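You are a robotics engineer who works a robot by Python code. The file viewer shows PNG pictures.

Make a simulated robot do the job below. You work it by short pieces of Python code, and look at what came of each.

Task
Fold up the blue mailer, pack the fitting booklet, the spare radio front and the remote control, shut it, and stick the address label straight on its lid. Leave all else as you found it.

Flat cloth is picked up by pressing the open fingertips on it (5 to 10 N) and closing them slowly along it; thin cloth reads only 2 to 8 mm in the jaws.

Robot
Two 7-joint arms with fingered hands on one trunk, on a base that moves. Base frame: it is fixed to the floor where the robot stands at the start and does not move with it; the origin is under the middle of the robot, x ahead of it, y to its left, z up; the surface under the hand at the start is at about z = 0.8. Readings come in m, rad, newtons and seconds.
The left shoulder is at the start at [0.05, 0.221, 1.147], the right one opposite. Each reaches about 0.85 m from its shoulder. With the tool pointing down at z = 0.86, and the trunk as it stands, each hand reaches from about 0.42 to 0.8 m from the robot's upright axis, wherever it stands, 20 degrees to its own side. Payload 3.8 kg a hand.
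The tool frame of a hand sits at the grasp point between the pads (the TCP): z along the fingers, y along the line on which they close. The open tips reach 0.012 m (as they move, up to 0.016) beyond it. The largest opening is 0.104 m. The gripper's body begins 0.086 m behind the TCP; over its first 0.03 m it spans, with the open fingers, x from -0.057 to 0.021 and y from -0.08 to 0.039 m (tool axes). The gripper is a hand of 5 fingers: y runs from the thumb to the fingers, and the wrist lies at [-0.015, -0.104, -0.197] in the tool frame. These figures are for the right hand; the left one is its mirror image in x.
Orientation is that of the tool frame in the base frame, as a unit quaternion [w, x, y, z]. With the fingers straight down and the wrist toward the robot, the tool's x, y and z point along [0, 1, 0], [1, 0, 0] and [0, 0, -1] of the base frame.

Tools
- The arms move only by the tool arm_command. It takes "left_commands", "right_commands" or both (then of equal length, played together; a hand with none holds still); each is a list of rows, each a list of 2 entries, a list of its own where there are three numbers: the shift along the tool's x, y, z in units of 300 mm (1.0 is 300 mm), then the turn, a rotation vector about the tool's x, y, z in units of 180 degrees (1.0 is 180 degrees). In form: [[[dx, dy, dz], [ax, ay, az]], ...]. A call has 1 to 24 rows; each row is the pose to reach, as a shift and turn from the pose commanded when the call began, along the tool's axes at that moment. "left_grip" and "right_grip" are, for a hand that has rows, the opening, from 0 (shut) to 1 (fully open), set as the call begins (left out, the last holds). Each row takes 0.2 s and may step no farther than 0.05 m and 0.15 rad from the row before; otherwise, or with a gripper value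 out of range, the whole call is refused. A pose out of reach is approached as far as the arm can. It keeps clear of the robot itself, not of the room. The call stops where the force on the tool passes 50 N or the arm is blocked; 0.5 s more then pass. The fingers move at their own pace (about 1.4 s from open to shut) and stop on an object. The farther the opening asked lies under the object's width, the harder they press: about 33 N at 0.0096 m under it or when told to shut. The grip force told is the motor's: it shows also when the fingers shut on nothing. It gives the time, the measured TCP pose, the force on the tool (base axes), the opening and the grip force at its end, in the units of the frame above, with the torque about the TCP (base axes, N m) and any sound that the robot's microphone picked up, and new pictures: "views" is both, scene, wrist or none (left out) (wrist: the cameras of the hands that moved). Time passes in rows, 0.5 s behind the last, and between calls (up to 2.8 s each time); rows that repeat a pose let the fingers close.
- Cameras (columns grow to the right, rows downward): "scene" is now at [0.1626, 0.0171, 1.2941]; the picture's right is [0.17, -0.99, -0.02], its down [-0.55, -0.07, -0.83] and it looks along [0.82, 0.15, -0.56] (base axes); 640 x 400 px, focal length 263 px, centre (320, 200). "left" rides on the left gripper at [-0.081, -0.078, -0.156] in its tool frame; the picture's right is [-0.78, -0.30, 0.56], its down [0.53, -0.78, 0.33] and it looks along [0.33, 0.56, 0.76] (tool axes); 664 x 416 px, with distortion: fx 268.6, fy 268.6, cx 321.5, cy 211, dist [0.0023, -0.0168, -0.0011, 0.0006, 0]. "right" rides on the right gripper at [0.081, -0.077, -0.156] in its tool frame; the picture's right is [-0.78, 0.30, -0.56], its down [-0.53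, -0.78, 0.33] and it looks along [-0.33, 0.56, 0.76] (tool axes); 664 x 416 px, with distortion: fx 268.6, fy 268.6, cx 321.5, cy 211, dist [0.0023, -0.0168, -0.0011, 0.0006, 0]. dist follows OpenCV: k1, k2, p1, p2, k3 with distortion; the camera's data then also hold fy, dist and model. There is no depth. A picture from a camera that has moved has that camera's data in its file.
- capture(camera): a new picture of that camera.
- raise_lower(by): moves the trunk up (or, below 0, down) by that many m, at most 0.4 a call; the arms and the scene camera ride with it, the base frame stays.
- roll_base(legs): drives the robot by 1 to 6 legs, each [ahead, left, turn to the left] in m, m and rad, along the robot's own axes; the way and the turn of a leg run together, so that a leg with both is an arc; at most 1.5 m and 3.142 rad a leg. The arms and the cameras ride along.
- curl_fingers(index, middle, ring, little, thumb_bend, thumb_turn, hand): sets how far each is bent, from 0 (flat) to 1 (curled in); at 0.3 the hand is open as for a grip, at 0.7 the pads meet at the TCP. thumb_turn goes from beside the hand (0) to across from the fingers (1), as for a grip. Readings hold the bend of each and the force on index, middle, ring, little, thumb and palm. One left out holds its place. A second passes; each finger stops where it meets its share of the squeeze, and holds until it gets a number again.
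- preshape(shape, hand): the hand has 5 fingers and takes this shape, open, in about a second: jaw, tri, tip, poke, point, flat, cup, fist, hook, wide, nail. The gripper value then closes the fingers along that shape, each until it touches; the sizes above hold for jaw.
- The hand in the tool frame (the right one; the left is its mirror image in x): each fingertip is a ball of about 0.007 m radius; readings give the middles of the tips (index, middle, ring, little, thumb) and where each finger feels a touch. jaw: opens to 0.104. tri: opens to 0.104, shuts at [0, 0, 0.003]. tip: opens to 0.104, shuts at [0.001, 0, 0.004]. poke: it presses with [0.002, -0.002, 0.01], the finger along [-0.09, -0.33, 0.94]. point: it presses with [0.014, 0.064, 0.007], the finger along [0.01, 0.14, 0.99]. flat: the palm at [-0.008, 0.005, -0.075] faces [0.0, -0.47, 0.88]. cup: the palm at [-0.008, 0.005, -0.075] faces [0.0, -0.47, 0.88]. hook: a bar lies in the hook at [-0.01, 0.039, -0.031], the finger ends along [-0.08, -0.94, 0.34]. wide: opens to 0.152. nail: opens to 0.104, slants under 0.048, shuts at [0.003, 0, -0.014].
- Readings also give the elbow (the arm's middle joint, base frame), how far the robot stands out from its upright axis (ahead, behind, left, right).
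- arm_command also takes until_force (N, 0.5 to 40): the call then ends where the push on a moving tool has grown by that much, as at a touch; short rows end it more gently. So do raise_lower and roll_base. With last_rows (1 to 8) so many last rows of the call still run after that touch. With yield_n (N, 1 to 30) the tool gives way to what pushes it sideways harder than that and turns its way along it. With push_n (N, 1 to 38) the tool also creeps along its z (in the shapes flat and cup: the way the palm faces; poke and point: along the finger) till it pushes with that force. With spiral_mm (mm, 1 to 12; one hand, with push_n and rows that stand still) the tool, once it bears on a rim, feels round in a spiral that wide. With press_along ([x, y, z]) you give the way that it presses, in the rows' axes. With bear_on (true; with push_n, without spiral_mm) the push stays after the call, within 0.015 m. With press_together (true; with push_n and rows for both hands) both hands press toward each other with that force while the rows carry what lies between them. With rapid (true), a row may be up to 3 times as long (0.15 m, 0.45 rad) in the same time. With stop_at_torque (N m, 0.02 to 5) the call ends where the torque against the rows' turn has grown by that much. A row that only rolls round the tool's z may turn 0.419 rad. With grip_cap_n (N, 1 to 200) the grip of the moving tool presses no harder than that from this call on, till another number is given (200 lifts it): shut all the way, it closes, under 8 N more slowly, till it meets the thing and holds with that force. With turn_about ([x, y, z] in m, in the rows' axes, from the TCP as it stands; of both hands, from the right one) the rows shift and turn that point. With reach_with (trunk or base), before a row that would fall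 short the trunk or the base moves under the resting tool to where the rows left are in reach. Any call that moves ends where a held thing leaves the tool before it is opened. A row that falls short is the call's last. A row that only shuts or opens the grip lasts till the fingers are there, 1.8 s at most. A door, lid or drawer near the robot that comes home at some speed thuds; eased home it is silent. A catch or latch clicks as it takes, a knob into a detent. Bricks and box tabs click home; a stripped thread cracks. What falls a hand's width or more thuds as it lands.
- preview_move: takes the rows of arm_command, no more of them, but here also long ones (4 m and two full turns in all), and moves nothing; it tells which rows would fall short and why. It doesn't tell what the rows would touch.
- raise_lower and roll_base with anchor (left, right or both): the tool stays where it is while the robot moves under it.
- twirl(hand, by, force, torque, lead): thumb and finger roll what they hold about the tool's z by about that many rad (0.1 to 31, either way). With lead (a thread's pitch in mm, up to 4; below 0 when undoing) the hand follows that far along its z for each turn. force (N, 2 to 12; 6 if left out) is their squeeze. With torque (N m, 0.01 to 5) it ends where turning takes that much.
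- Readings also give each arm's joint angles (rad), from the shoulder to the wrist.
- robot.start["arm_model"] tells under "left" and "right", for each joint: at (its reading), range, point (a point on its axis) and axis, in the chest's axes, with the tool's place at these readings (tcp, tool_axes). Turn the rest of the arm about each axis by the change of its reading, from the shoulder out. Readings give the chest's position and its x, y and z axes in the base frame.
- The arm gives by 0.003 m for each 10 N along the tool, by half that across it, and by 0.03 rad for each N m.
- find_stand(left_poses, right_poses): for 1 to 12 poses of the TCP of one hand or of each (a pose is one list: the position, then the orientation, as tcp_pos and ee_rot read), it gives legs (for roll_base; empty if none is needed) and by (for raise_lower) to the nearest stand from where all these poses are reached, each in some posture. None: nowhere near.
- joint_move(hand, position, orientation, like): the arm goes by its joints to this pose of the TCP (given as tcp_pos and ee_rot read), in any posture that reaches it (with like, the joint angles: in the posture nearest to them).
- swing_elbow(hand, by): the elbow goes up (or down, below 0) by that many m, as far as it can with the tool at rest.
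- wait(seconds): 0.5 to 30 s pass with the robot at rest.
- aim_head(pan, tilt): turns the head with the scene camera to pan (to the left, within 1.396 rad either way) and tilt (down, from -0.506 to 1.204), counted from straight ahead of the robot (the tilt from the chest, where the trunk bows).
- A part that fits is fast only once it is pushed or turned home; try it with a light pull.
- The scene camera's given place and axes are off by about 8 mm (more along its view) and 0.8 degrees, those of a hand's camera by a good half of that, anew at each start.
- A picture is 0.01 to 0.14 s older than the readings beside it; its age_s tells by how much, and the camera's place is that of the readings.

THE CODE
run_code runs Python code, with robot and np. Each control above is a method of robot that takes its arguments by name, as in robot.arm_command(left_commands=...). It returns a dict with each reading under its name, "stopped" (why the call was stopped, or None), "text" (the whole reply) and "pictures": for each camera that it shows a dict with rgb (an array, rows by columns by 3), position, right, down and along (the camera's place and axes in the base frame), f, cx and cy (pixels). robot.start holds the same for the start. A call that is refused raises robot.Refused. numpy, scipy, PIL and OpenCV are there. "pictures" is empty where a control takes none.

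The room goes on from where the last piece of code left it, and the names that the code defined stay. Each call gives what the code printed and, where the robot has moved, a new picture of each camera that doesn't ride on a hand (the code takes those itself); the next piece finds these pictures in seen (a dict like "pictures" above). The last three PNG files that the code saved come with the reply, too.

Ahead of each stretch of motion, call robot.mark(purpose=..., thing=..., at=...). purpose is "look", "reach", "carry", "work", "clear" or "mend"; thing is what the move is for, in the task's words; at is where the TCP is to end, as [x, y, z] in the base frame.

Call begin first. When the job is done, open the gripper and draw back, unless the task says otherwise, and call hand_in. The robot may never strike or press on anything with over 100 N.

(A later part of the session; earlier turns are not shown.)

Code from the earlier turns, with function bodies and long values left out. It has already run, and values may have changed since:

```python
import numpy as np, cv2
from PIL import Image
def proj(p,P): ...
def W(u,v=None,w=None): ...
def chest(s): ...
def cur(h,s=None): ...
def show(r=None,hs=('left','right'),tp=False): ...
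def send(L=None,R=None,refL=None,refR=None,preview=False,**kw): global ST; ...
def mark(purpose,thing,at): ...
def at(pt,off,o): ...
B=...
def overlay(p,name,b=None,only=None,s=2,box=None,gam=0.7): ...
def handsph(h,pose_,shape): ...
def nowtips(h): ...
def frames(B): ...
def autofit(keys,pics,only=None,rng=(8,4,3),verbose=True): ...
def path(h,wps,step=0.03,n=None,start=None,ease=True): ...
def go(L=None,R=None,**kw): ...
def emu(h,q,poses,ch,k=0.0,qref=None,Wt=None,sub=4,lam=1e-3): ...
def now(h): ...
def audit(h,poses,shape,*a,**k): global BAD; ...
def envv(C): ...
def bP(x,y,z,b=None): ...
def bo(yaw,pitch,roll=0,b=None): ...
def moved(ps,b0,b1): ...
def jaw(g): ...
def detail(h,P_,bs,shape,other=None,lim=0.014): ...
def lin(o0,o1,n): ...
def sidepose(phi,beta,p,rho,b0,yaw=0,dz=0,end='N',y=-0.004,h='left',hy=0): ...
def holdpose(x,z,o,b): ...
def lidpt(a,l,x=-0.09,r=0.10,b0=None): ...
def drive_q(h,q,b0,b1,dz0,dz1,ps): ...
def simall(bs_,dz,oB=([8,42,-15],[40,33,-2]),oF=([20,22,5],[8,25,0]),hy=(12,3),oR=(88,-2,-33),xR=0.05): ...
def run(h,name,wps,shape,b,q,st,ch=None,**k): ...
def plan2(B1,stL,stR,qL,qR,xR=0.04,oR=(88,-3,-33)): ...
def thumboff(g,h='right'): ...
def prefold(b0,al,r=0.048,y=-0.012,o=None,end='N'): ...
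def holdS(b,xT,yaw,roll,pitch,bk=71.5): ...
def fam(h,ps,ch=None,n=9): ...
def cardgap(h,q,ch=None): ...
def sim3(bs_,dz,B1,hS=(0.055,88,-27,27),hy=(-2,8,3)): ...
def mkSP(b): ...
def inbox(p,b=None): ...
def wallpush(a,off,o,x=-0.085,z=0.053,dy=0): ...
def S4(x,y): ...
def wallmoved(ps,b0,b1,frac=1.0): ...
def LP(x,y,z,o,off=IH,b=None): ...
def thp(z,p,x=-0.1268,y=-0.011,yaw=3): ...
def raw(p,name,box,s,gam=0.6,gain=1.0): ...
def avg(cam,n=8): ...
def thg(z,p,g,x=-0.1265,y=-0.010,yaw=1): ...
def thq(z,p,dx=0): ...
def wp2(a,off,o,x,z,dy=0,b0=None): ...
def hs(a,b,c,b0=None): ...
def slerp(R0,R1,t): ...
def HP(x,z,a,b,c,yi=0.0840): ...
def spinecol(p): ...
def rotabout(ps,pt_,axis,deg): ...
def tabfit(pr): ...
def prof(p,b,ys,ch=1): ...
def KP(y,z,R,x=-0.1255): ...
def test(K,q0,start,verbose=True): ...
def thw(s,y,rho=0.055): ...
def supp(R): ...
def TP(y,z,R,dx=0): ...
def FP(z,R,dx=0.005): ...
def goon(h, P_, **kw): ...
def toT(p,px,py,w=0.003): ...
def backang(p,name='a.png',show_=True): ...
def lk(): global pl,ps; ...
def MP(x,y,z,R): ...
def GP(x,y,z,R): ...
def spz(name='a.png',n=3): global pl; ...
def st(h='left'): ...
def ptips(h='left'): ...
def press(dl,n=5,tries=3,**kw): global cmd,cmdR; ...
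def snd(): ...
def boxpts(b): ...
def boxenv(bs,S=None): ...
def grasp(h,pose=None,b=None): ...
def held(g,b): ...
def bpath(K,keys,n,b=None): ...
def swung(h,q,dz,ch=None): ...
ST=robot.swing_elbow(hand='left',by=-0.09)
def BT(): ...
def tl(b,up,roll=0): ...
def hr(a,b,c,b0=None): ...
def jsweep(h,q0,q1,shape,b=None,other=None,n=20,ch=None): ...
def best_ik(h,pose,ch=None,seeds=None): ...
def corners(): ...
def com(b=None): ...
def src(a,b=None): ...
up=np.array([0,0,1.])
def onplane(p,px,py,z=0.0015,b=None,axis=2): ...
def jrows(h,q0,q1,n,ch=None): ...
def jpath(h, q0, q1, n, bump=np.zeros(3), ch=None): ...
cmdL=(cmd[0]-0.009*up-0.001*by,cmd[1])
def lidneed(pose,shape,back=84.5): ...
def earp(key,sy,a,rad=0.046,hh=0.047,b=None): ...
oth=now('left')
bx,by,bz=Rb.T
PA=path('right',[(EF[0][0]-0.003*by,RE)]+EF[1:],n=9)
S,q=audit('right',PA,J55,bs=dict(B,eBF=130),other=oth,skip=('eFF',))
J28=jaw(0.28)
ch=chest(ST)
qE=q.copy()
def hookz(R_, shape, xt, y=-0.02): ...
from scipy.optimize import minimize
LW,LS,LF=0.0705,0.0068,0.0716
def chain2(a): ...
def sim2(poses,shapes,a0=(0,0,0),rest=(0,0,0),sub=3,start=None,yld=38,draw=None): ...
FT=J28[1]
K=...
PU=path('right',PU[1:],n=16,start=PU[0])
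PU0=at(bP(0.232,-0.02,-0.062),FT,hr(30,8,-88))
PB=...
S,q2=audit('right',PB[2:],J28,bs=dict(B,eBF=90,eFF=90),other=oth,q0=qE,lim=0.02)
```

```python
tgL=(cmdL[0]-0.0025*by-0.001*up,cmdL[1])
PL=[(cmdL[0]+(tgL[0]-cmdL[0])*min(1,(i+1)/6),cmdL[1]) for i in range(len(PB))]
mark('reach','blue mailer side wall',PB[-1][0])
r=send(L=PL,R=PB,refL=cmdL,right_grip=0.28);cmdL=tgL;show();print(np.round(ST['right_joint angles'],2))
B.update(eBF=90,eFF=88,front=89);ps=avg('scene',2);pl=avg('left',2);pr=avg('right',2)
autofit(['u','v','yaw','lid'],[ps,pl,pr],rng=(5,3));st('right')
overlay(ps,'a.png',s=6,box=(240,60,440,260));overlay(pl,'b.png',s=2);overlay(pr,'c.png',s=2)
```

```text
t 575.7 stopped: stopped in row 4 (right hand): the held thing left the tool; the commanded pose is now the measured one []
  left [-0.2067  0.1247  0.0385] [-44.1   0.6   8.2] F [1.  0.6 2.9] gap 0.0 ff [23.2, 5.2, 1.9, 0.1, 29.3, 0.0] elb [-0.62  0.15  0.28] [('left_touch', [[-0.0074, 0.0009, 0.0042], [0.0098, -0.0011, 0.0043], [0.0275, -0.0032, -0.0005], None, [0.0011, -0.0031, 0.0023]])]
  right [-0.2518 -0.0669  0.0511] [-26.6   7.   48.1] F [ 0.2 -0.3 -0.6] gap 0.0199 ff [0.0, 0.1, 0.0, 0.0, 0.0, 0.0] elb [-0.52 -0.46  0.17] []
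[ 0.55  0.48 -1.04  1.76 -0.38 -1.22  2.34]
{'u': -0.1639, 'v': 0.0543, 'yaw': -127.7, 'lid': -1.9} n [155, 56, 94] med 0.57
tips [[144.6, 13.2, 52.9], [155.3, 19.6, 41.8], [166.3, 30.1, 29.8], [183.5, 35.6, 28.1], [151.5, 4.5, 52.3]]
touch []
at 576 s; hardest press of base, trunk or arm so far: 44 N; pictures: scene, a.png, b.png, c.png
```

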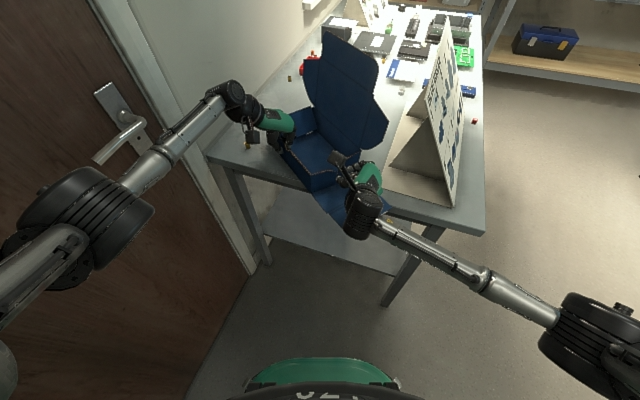

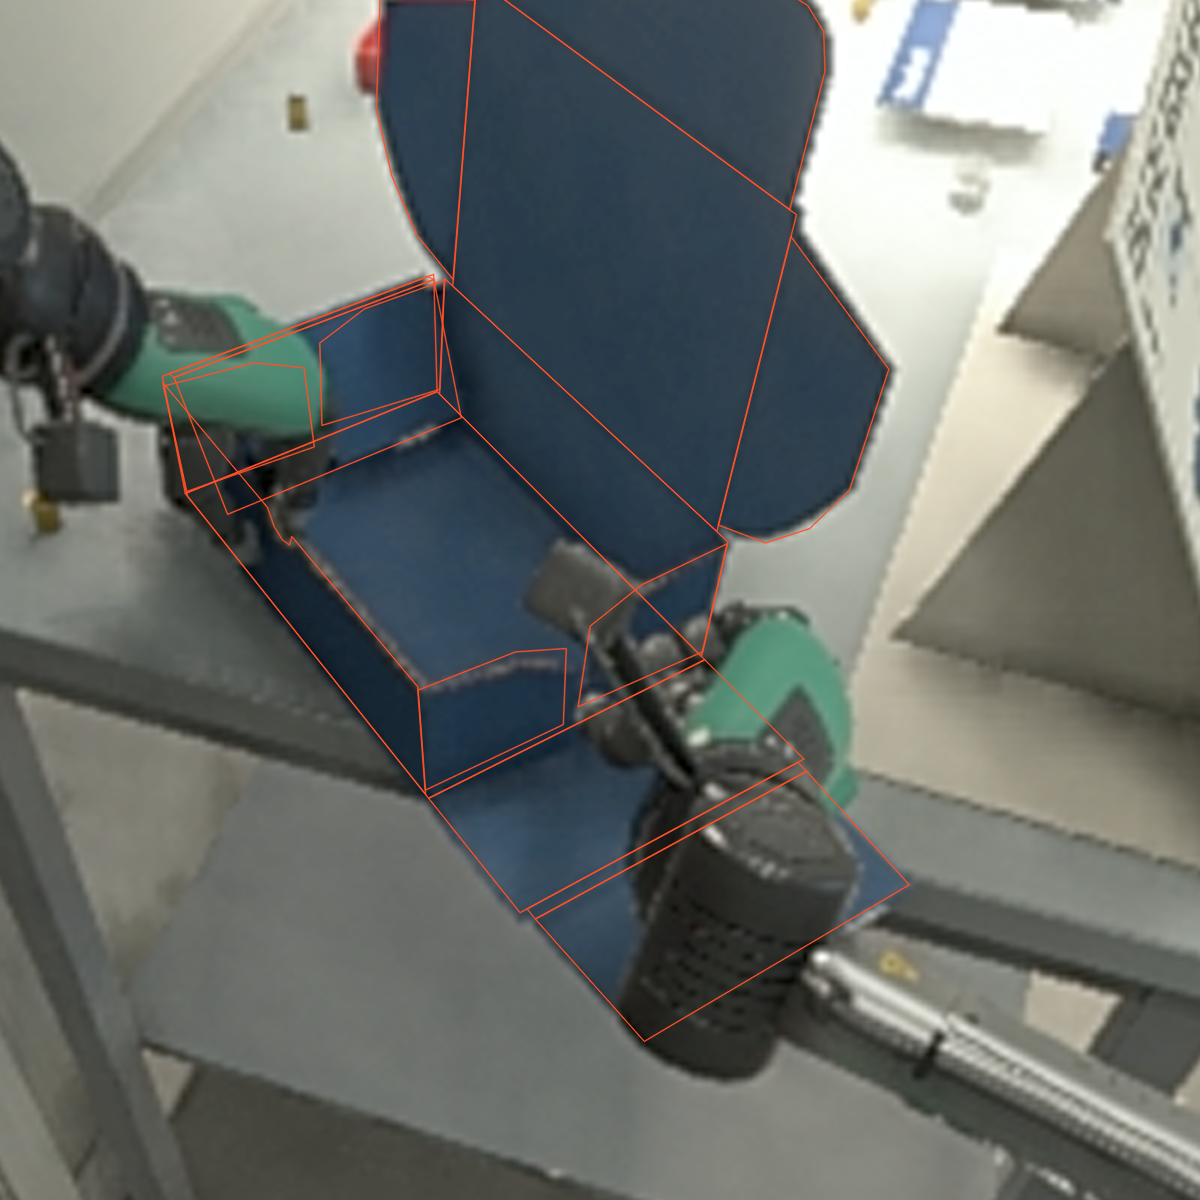

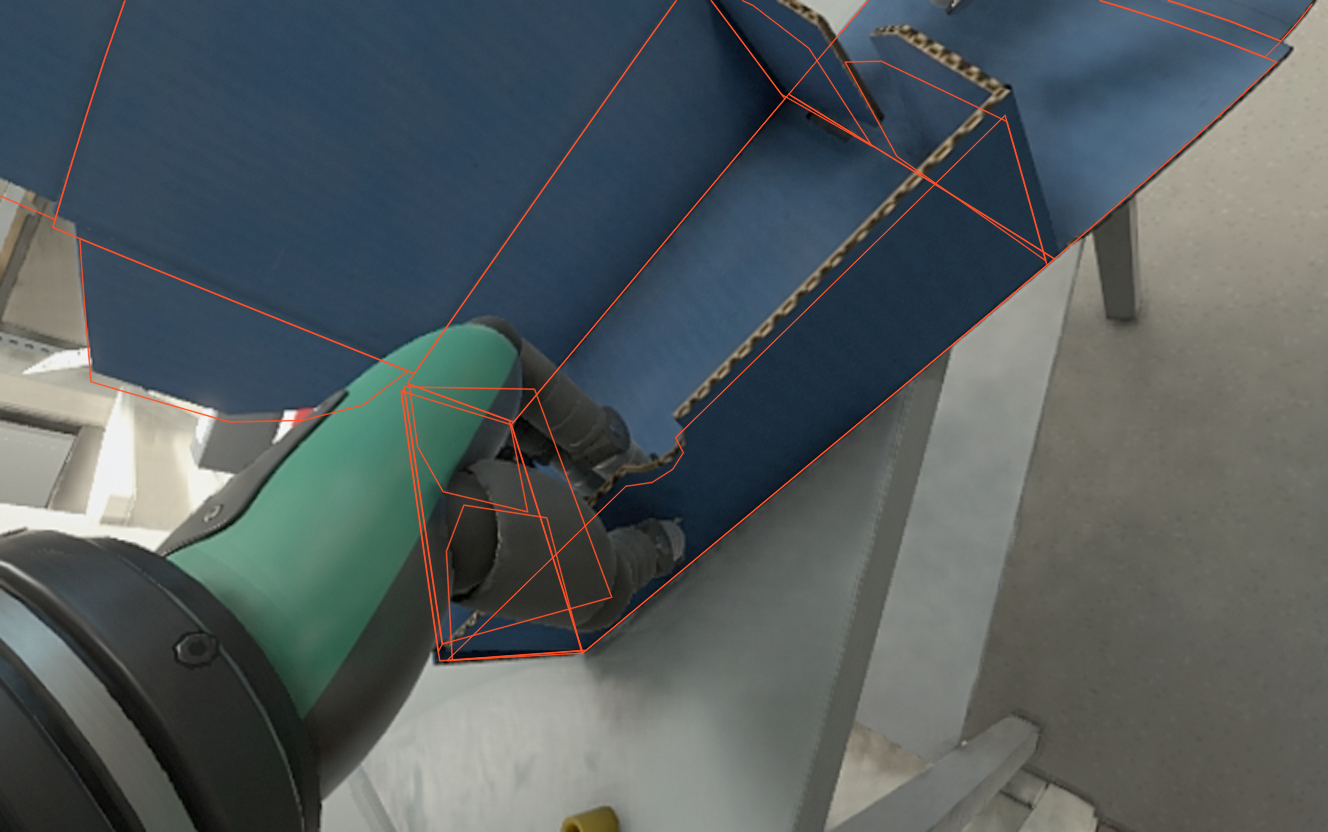

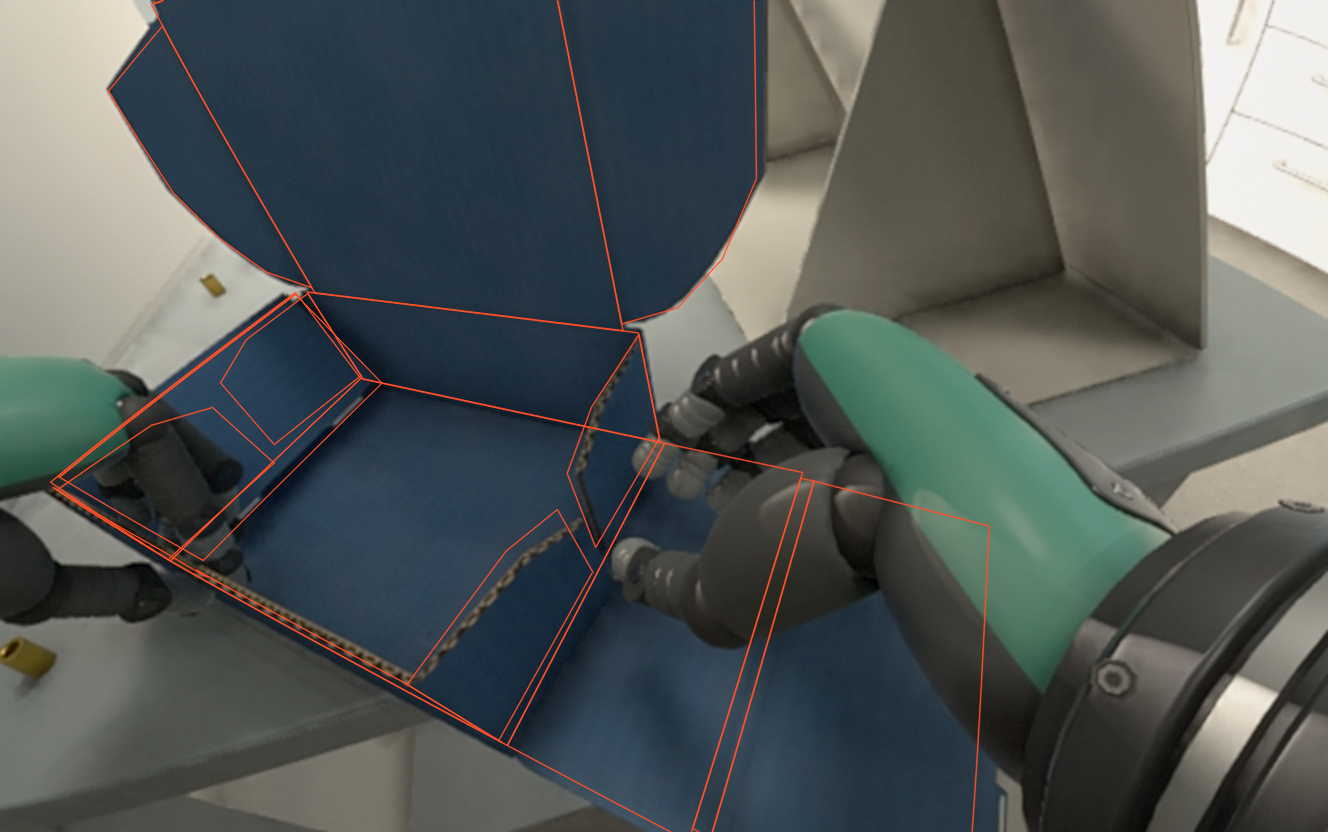

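```python
B.update(eBF=86,eFF=81,front=91);Rb=frames(B)['base'][:3,:3];bx,by,bz=Rb.T
pL,RL=cur('left');tgL=(pL-0.009*up-0.0035*by,RL)
PU0=at(bP(0.232,-0.02,-0.062),FT,hr(30,8,-88))
PB=path('right',[(bP(0.22,-0.004,0.054),hr(39,3,-32)),(bP(0.285,-0.02,0.03),hr(34,6,-62)),(bP(0.305,-0.025,-0.025),hr(31,8,-82)),at(bP(0.268,-0.02,-0.062),FT,hr(30,8,-88)),PU0])
PL=[(pL-0.009*up*min(1,(i+1)/4)-0.0035*by*np.clip((i-4)/5,0,1),RL) for i in range(len(PB))]
S,q2=audit('right',PB,J28,other=now('left'),lim=0.02);assert not BAD
r=go(L=PL,R=PB);cmdL=tgL;show();print(np.round(ST['right_joint angles'],2))
B.update(front=89);ps=avg('scene',2);pl=avg('left',2);pr=avg('right',2)
autofit(['u','v','yaw','lid'],[ps,pl,pr],rng=(5,3));st('right');st('left')
overlay(ps,'a.png',s=6,box=(240,60,440,260));overlay(pl,'b.png',s=2);overlay(pr,'c.png',s=2)
```

```text
right err 0.000 {'s2F': (0.009, 'f0', 16)} min|j6| 1.06 limit j7 0.35 q [ 0.47  0.6  -1.5   1.28 -1.78 -1.06  2.66]
t 580.1 stopped: None []
  left [-0.2073  0.1249  0.0388] [-44.1   1.1   8.5] F [ 1.7 -1.4 13.7] gap 0.0 ff [25.2, 4.1, 3.8, 0.0, 31.1, 0.0] elb [-0.62  0.15  0.27] [('left_touch', [[-0.0069, 0.0005, 0.0035], [0.0096, -0.0021, 0.0024], [0.0259, -0.0035, 0.0], None, [0.0009, -0.0032, 0.0017]])]
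  right [-0.3419 -0.119  -0.0752] [43.2 60.   1.9] F [-0.2 -0.3 -0.2] gap 0.0292 ff [0.1, 0.0, 0.1, 0.1, 0.1, 0.0] elb [-0.55 -0.5   0.18] []
[ 0.48  0.6  -1.51  1.29 -1.76 -1.06  2.65]
{'u': -0.164, 'v': 0.054, 'yaw': -128.1, 'lid': -2.4} n [199, 59, 96] med 0.57
tips [[231.3, -36.5, -60.2], [232.5, -18.7, -59.0], [239.4, -2.3, -58.6], [250.9, 9.1, -52.1], [254.7, -35.7, -98.4]]
touch []
tips [[-23.5, -74.6, 31.4], [-39.9, -72.6, 34.9], [-55.2, -74.7, 42.0], [-68.1, -72.3, 55.3], [-30.4, -86.1, 35.6]]
touch [[-22.7, -77.8, 32.8], [-39.1, -78.8, 36.3], [-54.9, -78.6, 41.1], None, [-30.5, -80.8, 35.7]]
at 580 s; hardest press of base, trunk or arm so far: 44 N; pictures: scene, a.png, b.png, c.png
```

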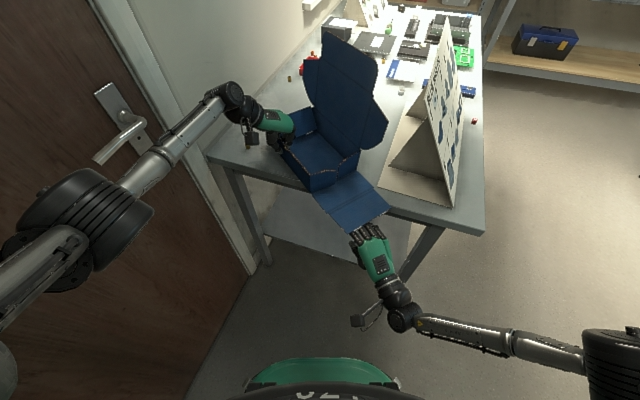

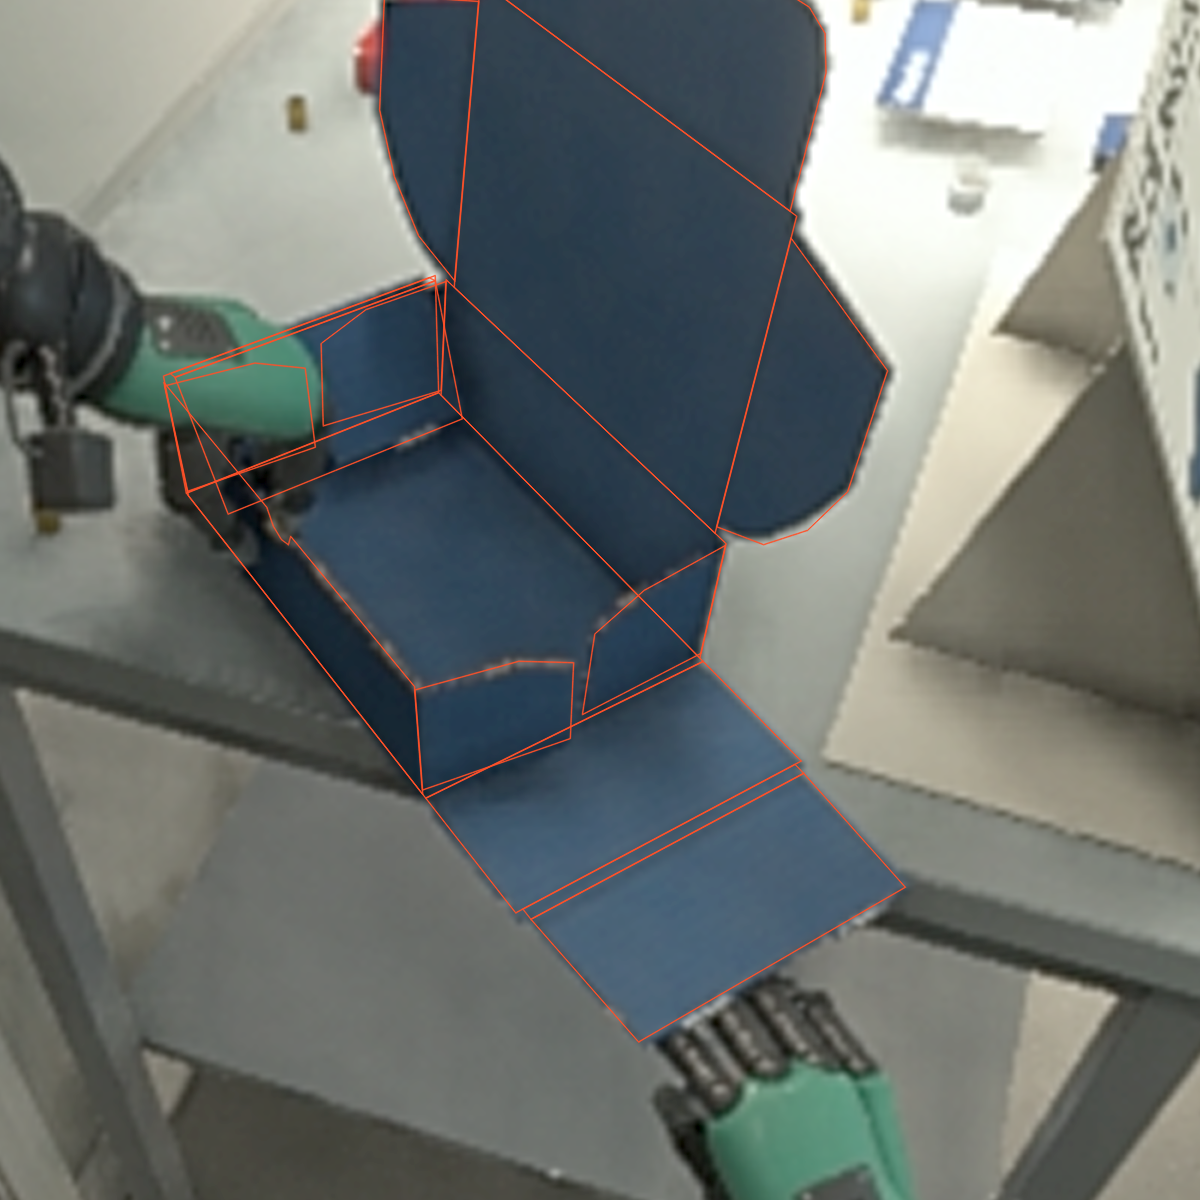

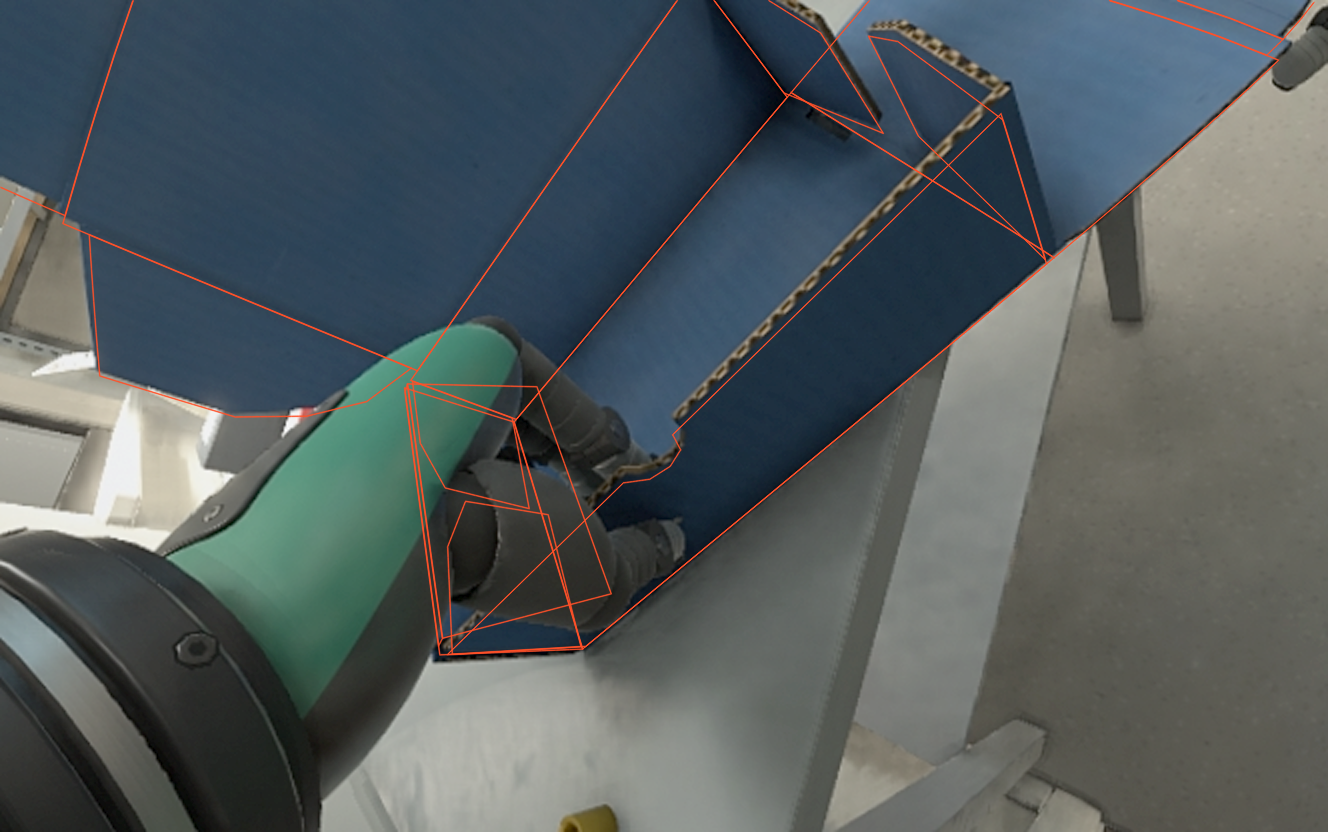

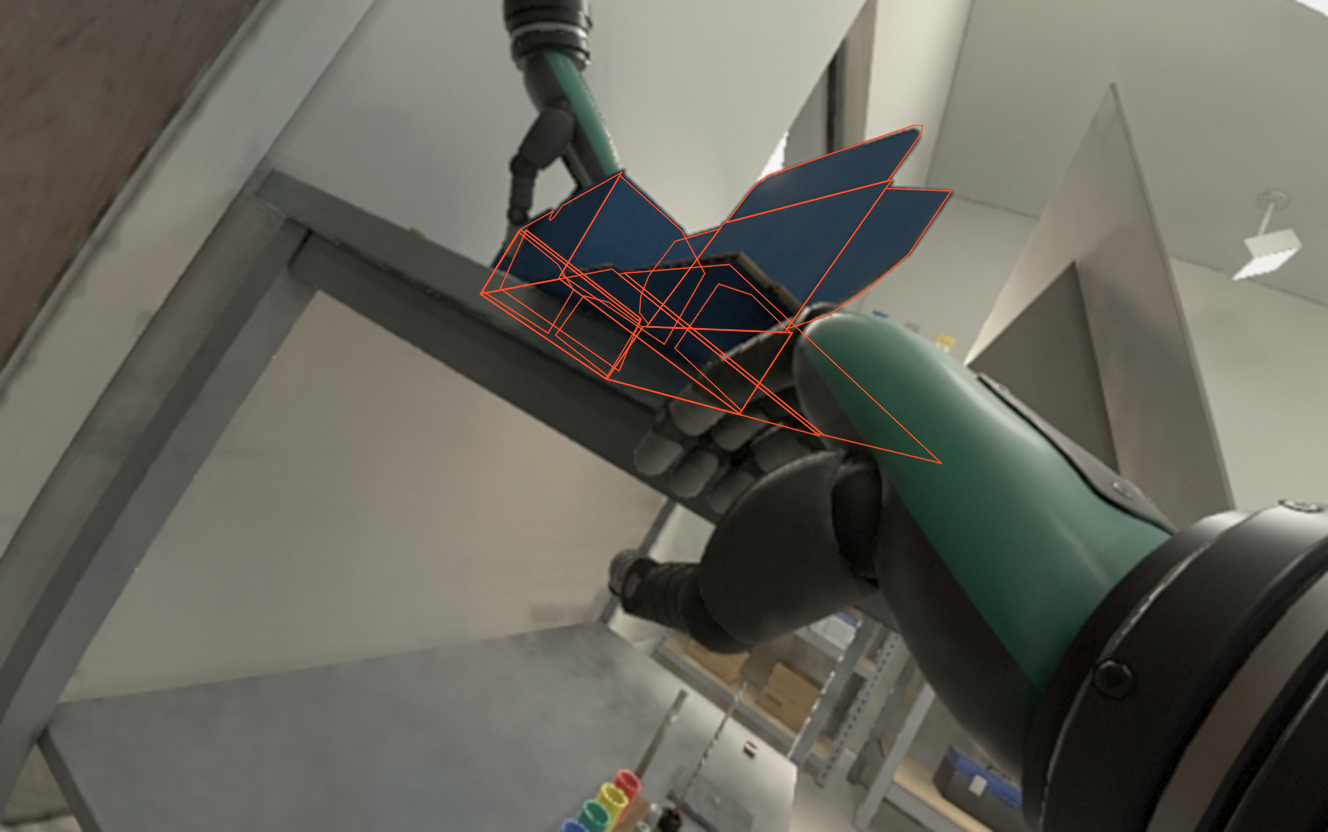

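```python
B['front']=89.5;Rb=frames(B)['base'][:3,:3];bx,by,bz=Rb.T
J28=nowtips('right');FT=J28[1];TH28=J28[4];print(J28)
K=[(30,8,0.226,-0.03),(29,7,0.214,0.0),(28,6,0.196,0.03),(26,4,0.172,0.058),(25,2,0.146,0.079),(25,0,0.122,0.09),(27,0,0.1055,0.091)]
PU=path('right',[at(bP(x,-0.016,z),FT,hr(a,b_,-88)) for a,b_,x,z in K],n=14)
print(inbox(PU[-1][0]+PU[-1][1]@TH28))
S,q3=audit('right',PU,J28,other=now('left'),lim=0.02,skip=('sF','s1F','s2F'));assert not BAD
mark('work','blue mailer side wall',PU[-1][0])
r=go(R=PU);cmd=PU[-1];show();print(np.round(ST['right_joint angles'],2))
B.update(sF=90,s1F=36,s2F=22,eBF=90,eFF=90);ps=avg('scene',2);pl=avg('left',2);pr=avg('right',2)
autofit(['u','v','yaw','lid'],[ps,pl,pr],rng=(5,3),only=['base','front','lid','tuck','wN','wF']);st('right')
overlay(ps,'a.png',s=6,box=(240,60,440,260));overlay(pl,'b.png',s=2);overlay(pr,'c.png',s=2)
```

```text
[[ 0.0061  0.0211  0.0039]
 [-0.0117  0.0234  0.0043]
 [-0.0289  0.022   0.0001]
 [-0.0417  0.0232 -0.0117]
 [ 0.0005 -0.0234  0.003 ]]
[ 0.12769882 -0.02982586  0.05029585]
right err 0.000 {'eFF': (-0.004, 'thumbtip', 13)} min|j6| 0.70 limit j7 0.38 q [ 0.75  0.63 -1.39  1.49 -1.63 -0.7   2.56]
t 583.4 stopped: None []
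  left [-0.208   0.1267  0.0391] [-43.9   1.3   8.6] F [ 2.9  3.9 12.5] gap 0.0 ff [25.5, 3.4, 2.7, 0.0, 30.7, 0.0] elb [-0.62  0.15  0.28] [('left_touch', [[-0.0072, 0.0003, 0.0038], [0.0113, -0.0017, 0.0035], [0.0269, -0.0038, 0.0], None, [0.0012, -0.0042, 0.0025]])]
  right [-0.2607 -0.0228  0.0761] [50.8 63.4  1.9] F [-3.7 -5.7  3. ] gap 0.03 ff [0.0, 7.1, 0.0, 0.0, 0.0, 0.0] elb [-0.49 -0.48  0.21] [('right_touch', [None, [-0.0078, 0.0173, 0.0099], None, None, None])]
[ 0.73  0.63 -1.37  1.5  -1.65 -0.7   2.57]
{'u': -0.1658, 'v': 0.0553, 'yaw': -126.6, 'lid': -2.4} n [105, 63, 64] med 0.57
tips [[104.4, -34.0, 94.9], [108.0, -17.2, 90.3], [110.7, 0.5, 93.2], [121.3, 13.0, 99.2], [127.1, -31.1, 52.4]]
touch [None, [103.1, -20.6, 85.4], None, None, None]
at 583 s; hardest press of base, trunk or arm so far: 44 N; pictures: scene, a.png, b.png, c.png
```

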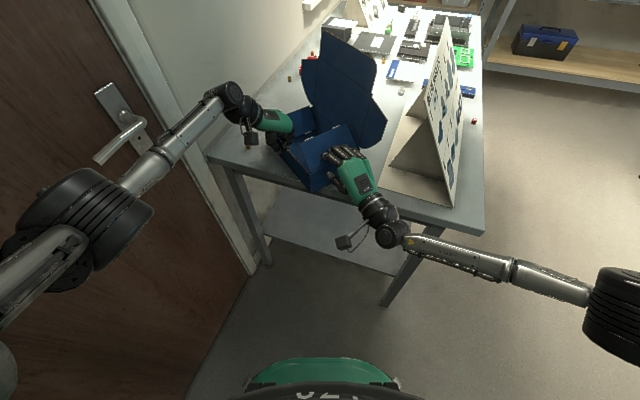

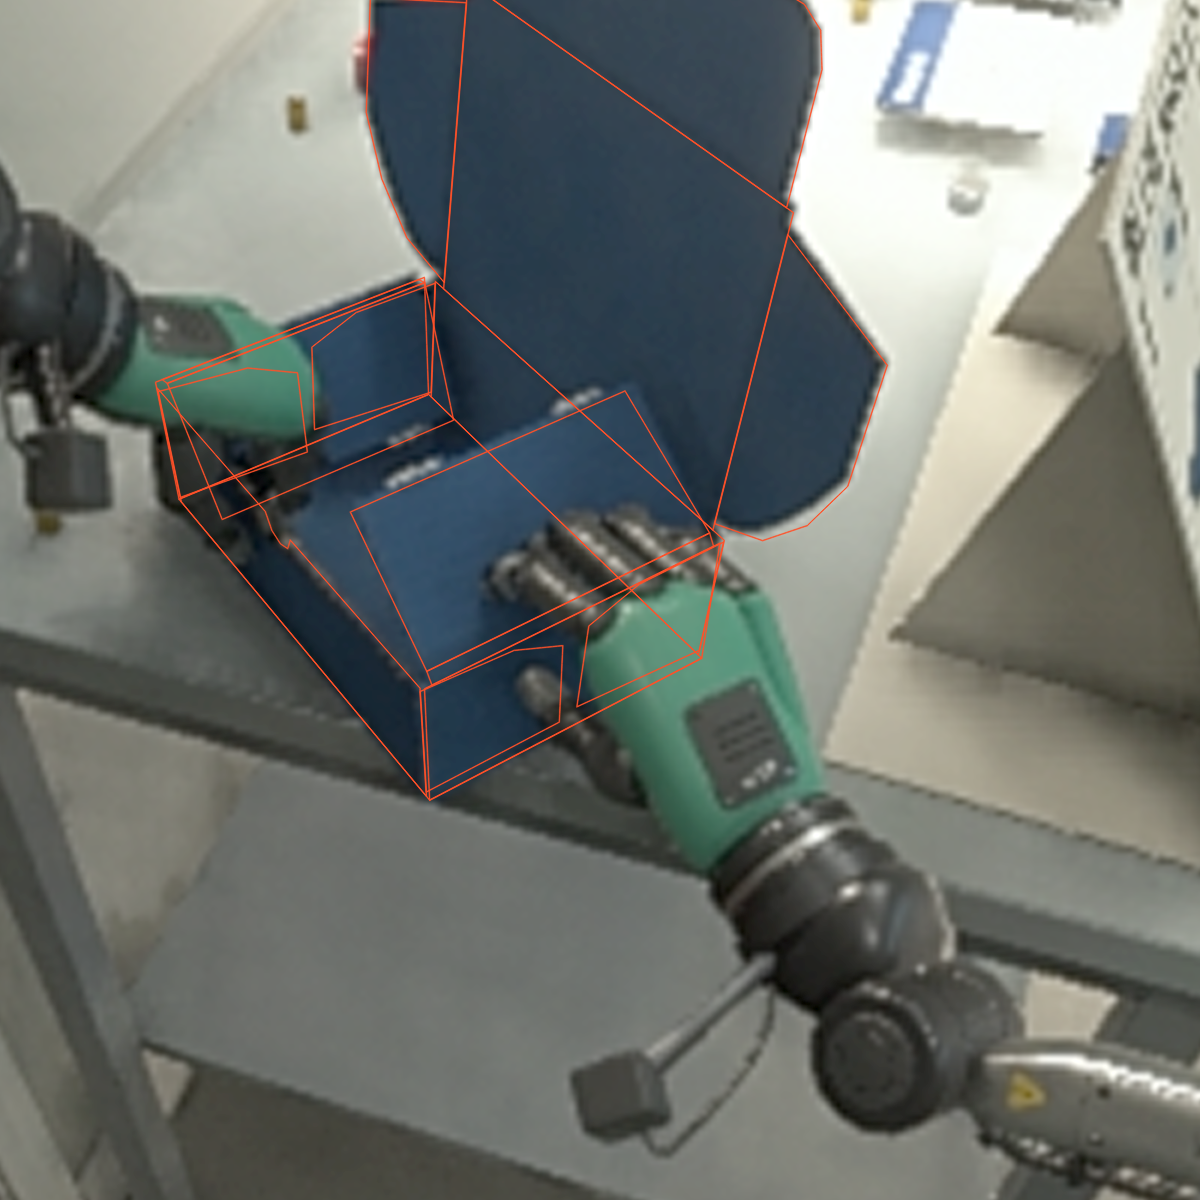

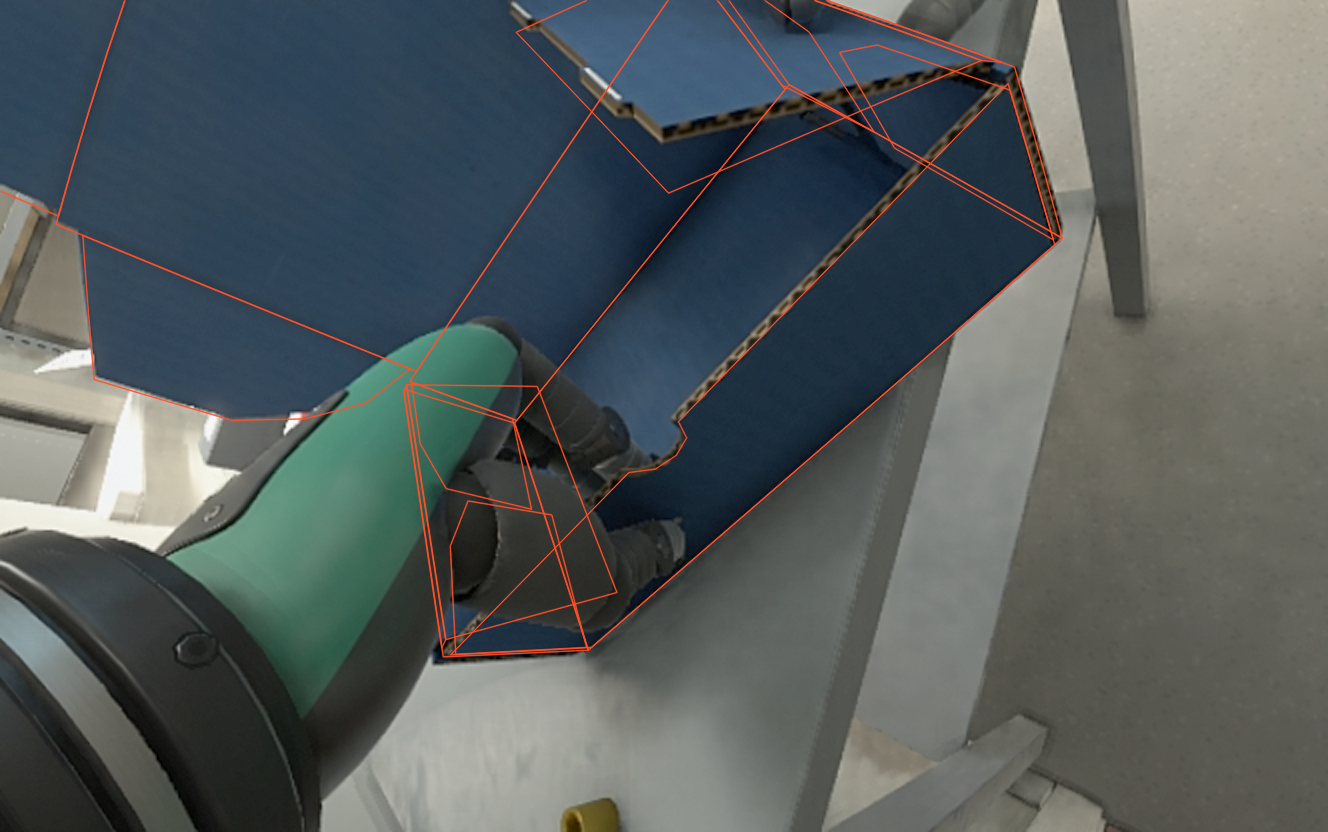

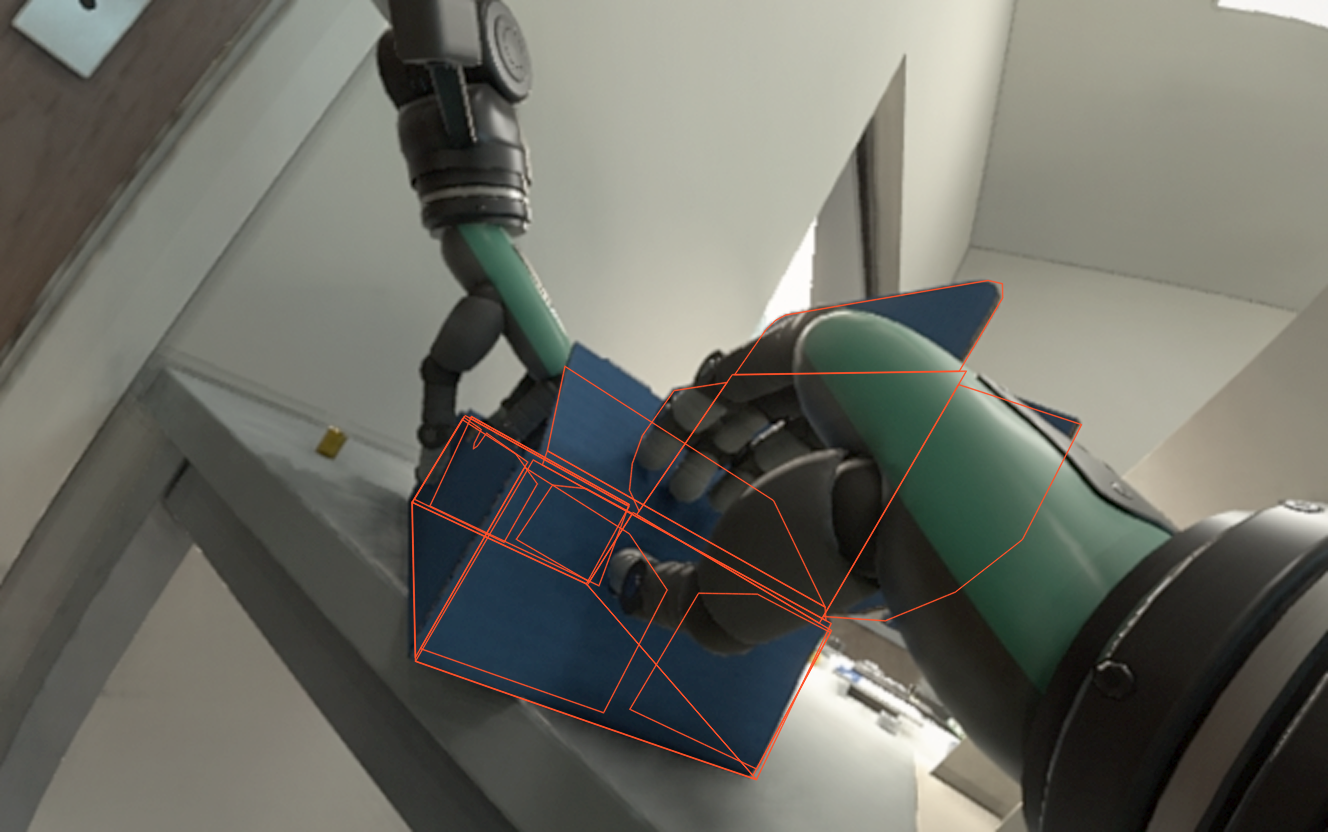

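```python
Rb=frames(B)['base'][:3,:3];bx,by,bz=Rb.T
def spf(name='a.png',n=2,s=16):
    global pl
    pl=avg('left',n);o=np.array([0.114,-0.0715,0.070])
    c=proj(pl,W(bP(*o)))[0];J=np.array([proj(pl,W(bP(*(o+0.001*d))))[0]-c for d in np.eye(3)]);print('J',J.round(2).tolist(),'c',c.round(1))
    c=c.astype(int);raw(pl,name,(c[0]-40,max(0,c[1]-25),c[0]+25,c[1]+30),s,0.5);return J
spf()
print(inbox(cmd[0]+cmd[1]@TH28))
yy=-0.028
K=[(30,0.1272,0.042),(36,0.1268,0.035),(50,0.1265,0.030),(68,0.1262,0.027),(85,0.126,0.026)]
P2=path('right',[at(bP(x,yy,z),TH28,hr(a,0,-88)) for a,x,z in K],n=13,start=cmd)
S,q=audit('right',P2,J28,other=now('left'),lim=0.02,skip=('sF','s1F','s2F','eFF','eBF'))
print(np.round(emu('right',ST['right_joint angles'],P2,chest(ST)),2))
o,rs=sim2([cmd]+P2,[J28]*14,a0=(90,30,20),rest=(55,0,0),draw='b.png')
r=send(R=P2,refR=cmd,preview=True)
```

```text
J [[1.99, -2.08], [-1.8, -0.7], [-0.56, -1.65]] c [494.7  38.6]
[ 0.12683318 -0.03090836  0.05029585]
right err 0.000 {'base': (0.018, 'thumbtip', 9), 'table': (0.019, 'thumbtip', 10)} min|j6| 0.38 limit j3 0.32 q [ 1.7   0.33 -2.25  1.41  0.89 -0.38  1.18]
[[ 0.75  0.63 -1.38  1.49 -1.64 -0.64  2.58]
 [ 0.75  0.64 -1.36  1.51 -1.53 -0.55  2.48]
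 [ 0.76  0.65 -1.33  1.54 -1.34 -0.46  2.31]
 [ 0.8   0.65 -1.35  1.57 -1.09 -0.41  2.09]
 [ 0.89  0.66 -1.43  1.59 -0.81 -0.42  1.91]
 [ 1.01  0.66 -1.54  1.6  -0.57 -0.44  1.77]
 [ 1.13  0.65 -1.66  1.6  -0.35 -0.45  1.67]
 [ 1.25  0.62 -1.76  1.59 -0.14 -0.46  1.59]
 [ 1.36  0.58 -1.87  1.57  0.06 -0.47  1.51]
 [ 1.47  0.53 -1.97  1.54  0.26 -0.46  1.44]
 [ 1.57  0.46 -2.08  1.49  0.48 -0.44  1.37]
 [ 1.66  0.37 -2.19  1.44  0.72 -0.4   1.28]
 [ 1.72  0.32 -2.26  1.41  0.88 -0.37  1.2 ]]
0 [91. 35. 22.] {'f0tip'} 0.2 [0.051 0.114]
1 [91. 67. 23.] {'f0tip'} 0.4 [0.038 0.073]
2 [ 89. 102.  22.] {'thumbtip', 'f0tip', 'f2tip'} 0.4 [0.051 0.031]
3 [ 90. 113.  21.] {'thumbtip', 'f2tip'} 0.5 [0.059 0.018]
4 [ 90. 116.  22.] {'thumbtip', 'f3tip', 'f2tip'} 0.5 [0.063 0.015]
5 [ 90. 117.  23.] {'thumbtip', 'f2tip'} 0.3 [0.065 0.012]
6 [ 91. 117.  25.] {'thumbtip', 'f2tip'} 0.3 [0.067 0.011]
7 [ 91. 118.  26.] {'thumbtip', 'f0tip', 'f2tip'} 0.3 [0.068 0.009]
8 [ 91. 118.  27.] {'thumbtip', 'f0tip'} 0.4 [0.07  0.008]
9 [ 91. 118.  29.] {'thumbtip', 'f0tip'} 0.4 [0.071 0.007]
10 [ 91. 118.  30.] {'thumbtip', 'f0tip'} 0.4 [0.073 0.006]
11 [ 91. 119.  31.] {'thumbtip', 'f0tip'} 0.5 [0.075 0.005]
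12 [ 91. 119.  32.] {'thumbtip', 'f0tip'} 0.5 [0.077 0.004]
13 [ 91. 120.  33.] {'thumbtip', 'f0tip'} 0.5 [0.078 0.003]
every row is in reach
right fingertips at the last pose, as now bent (base frame): [[0.495, 0.13, 0.83], [0.497, 0.113, 0.831], [0.506, 0.098, 0.834], [0.511, 0.085, 0.846], [0.454, 0.109, 0.827]]
at 583 s; hardest press of base, trunk or arm so far: 44 N; pictures: scene, a.png, b.png
```

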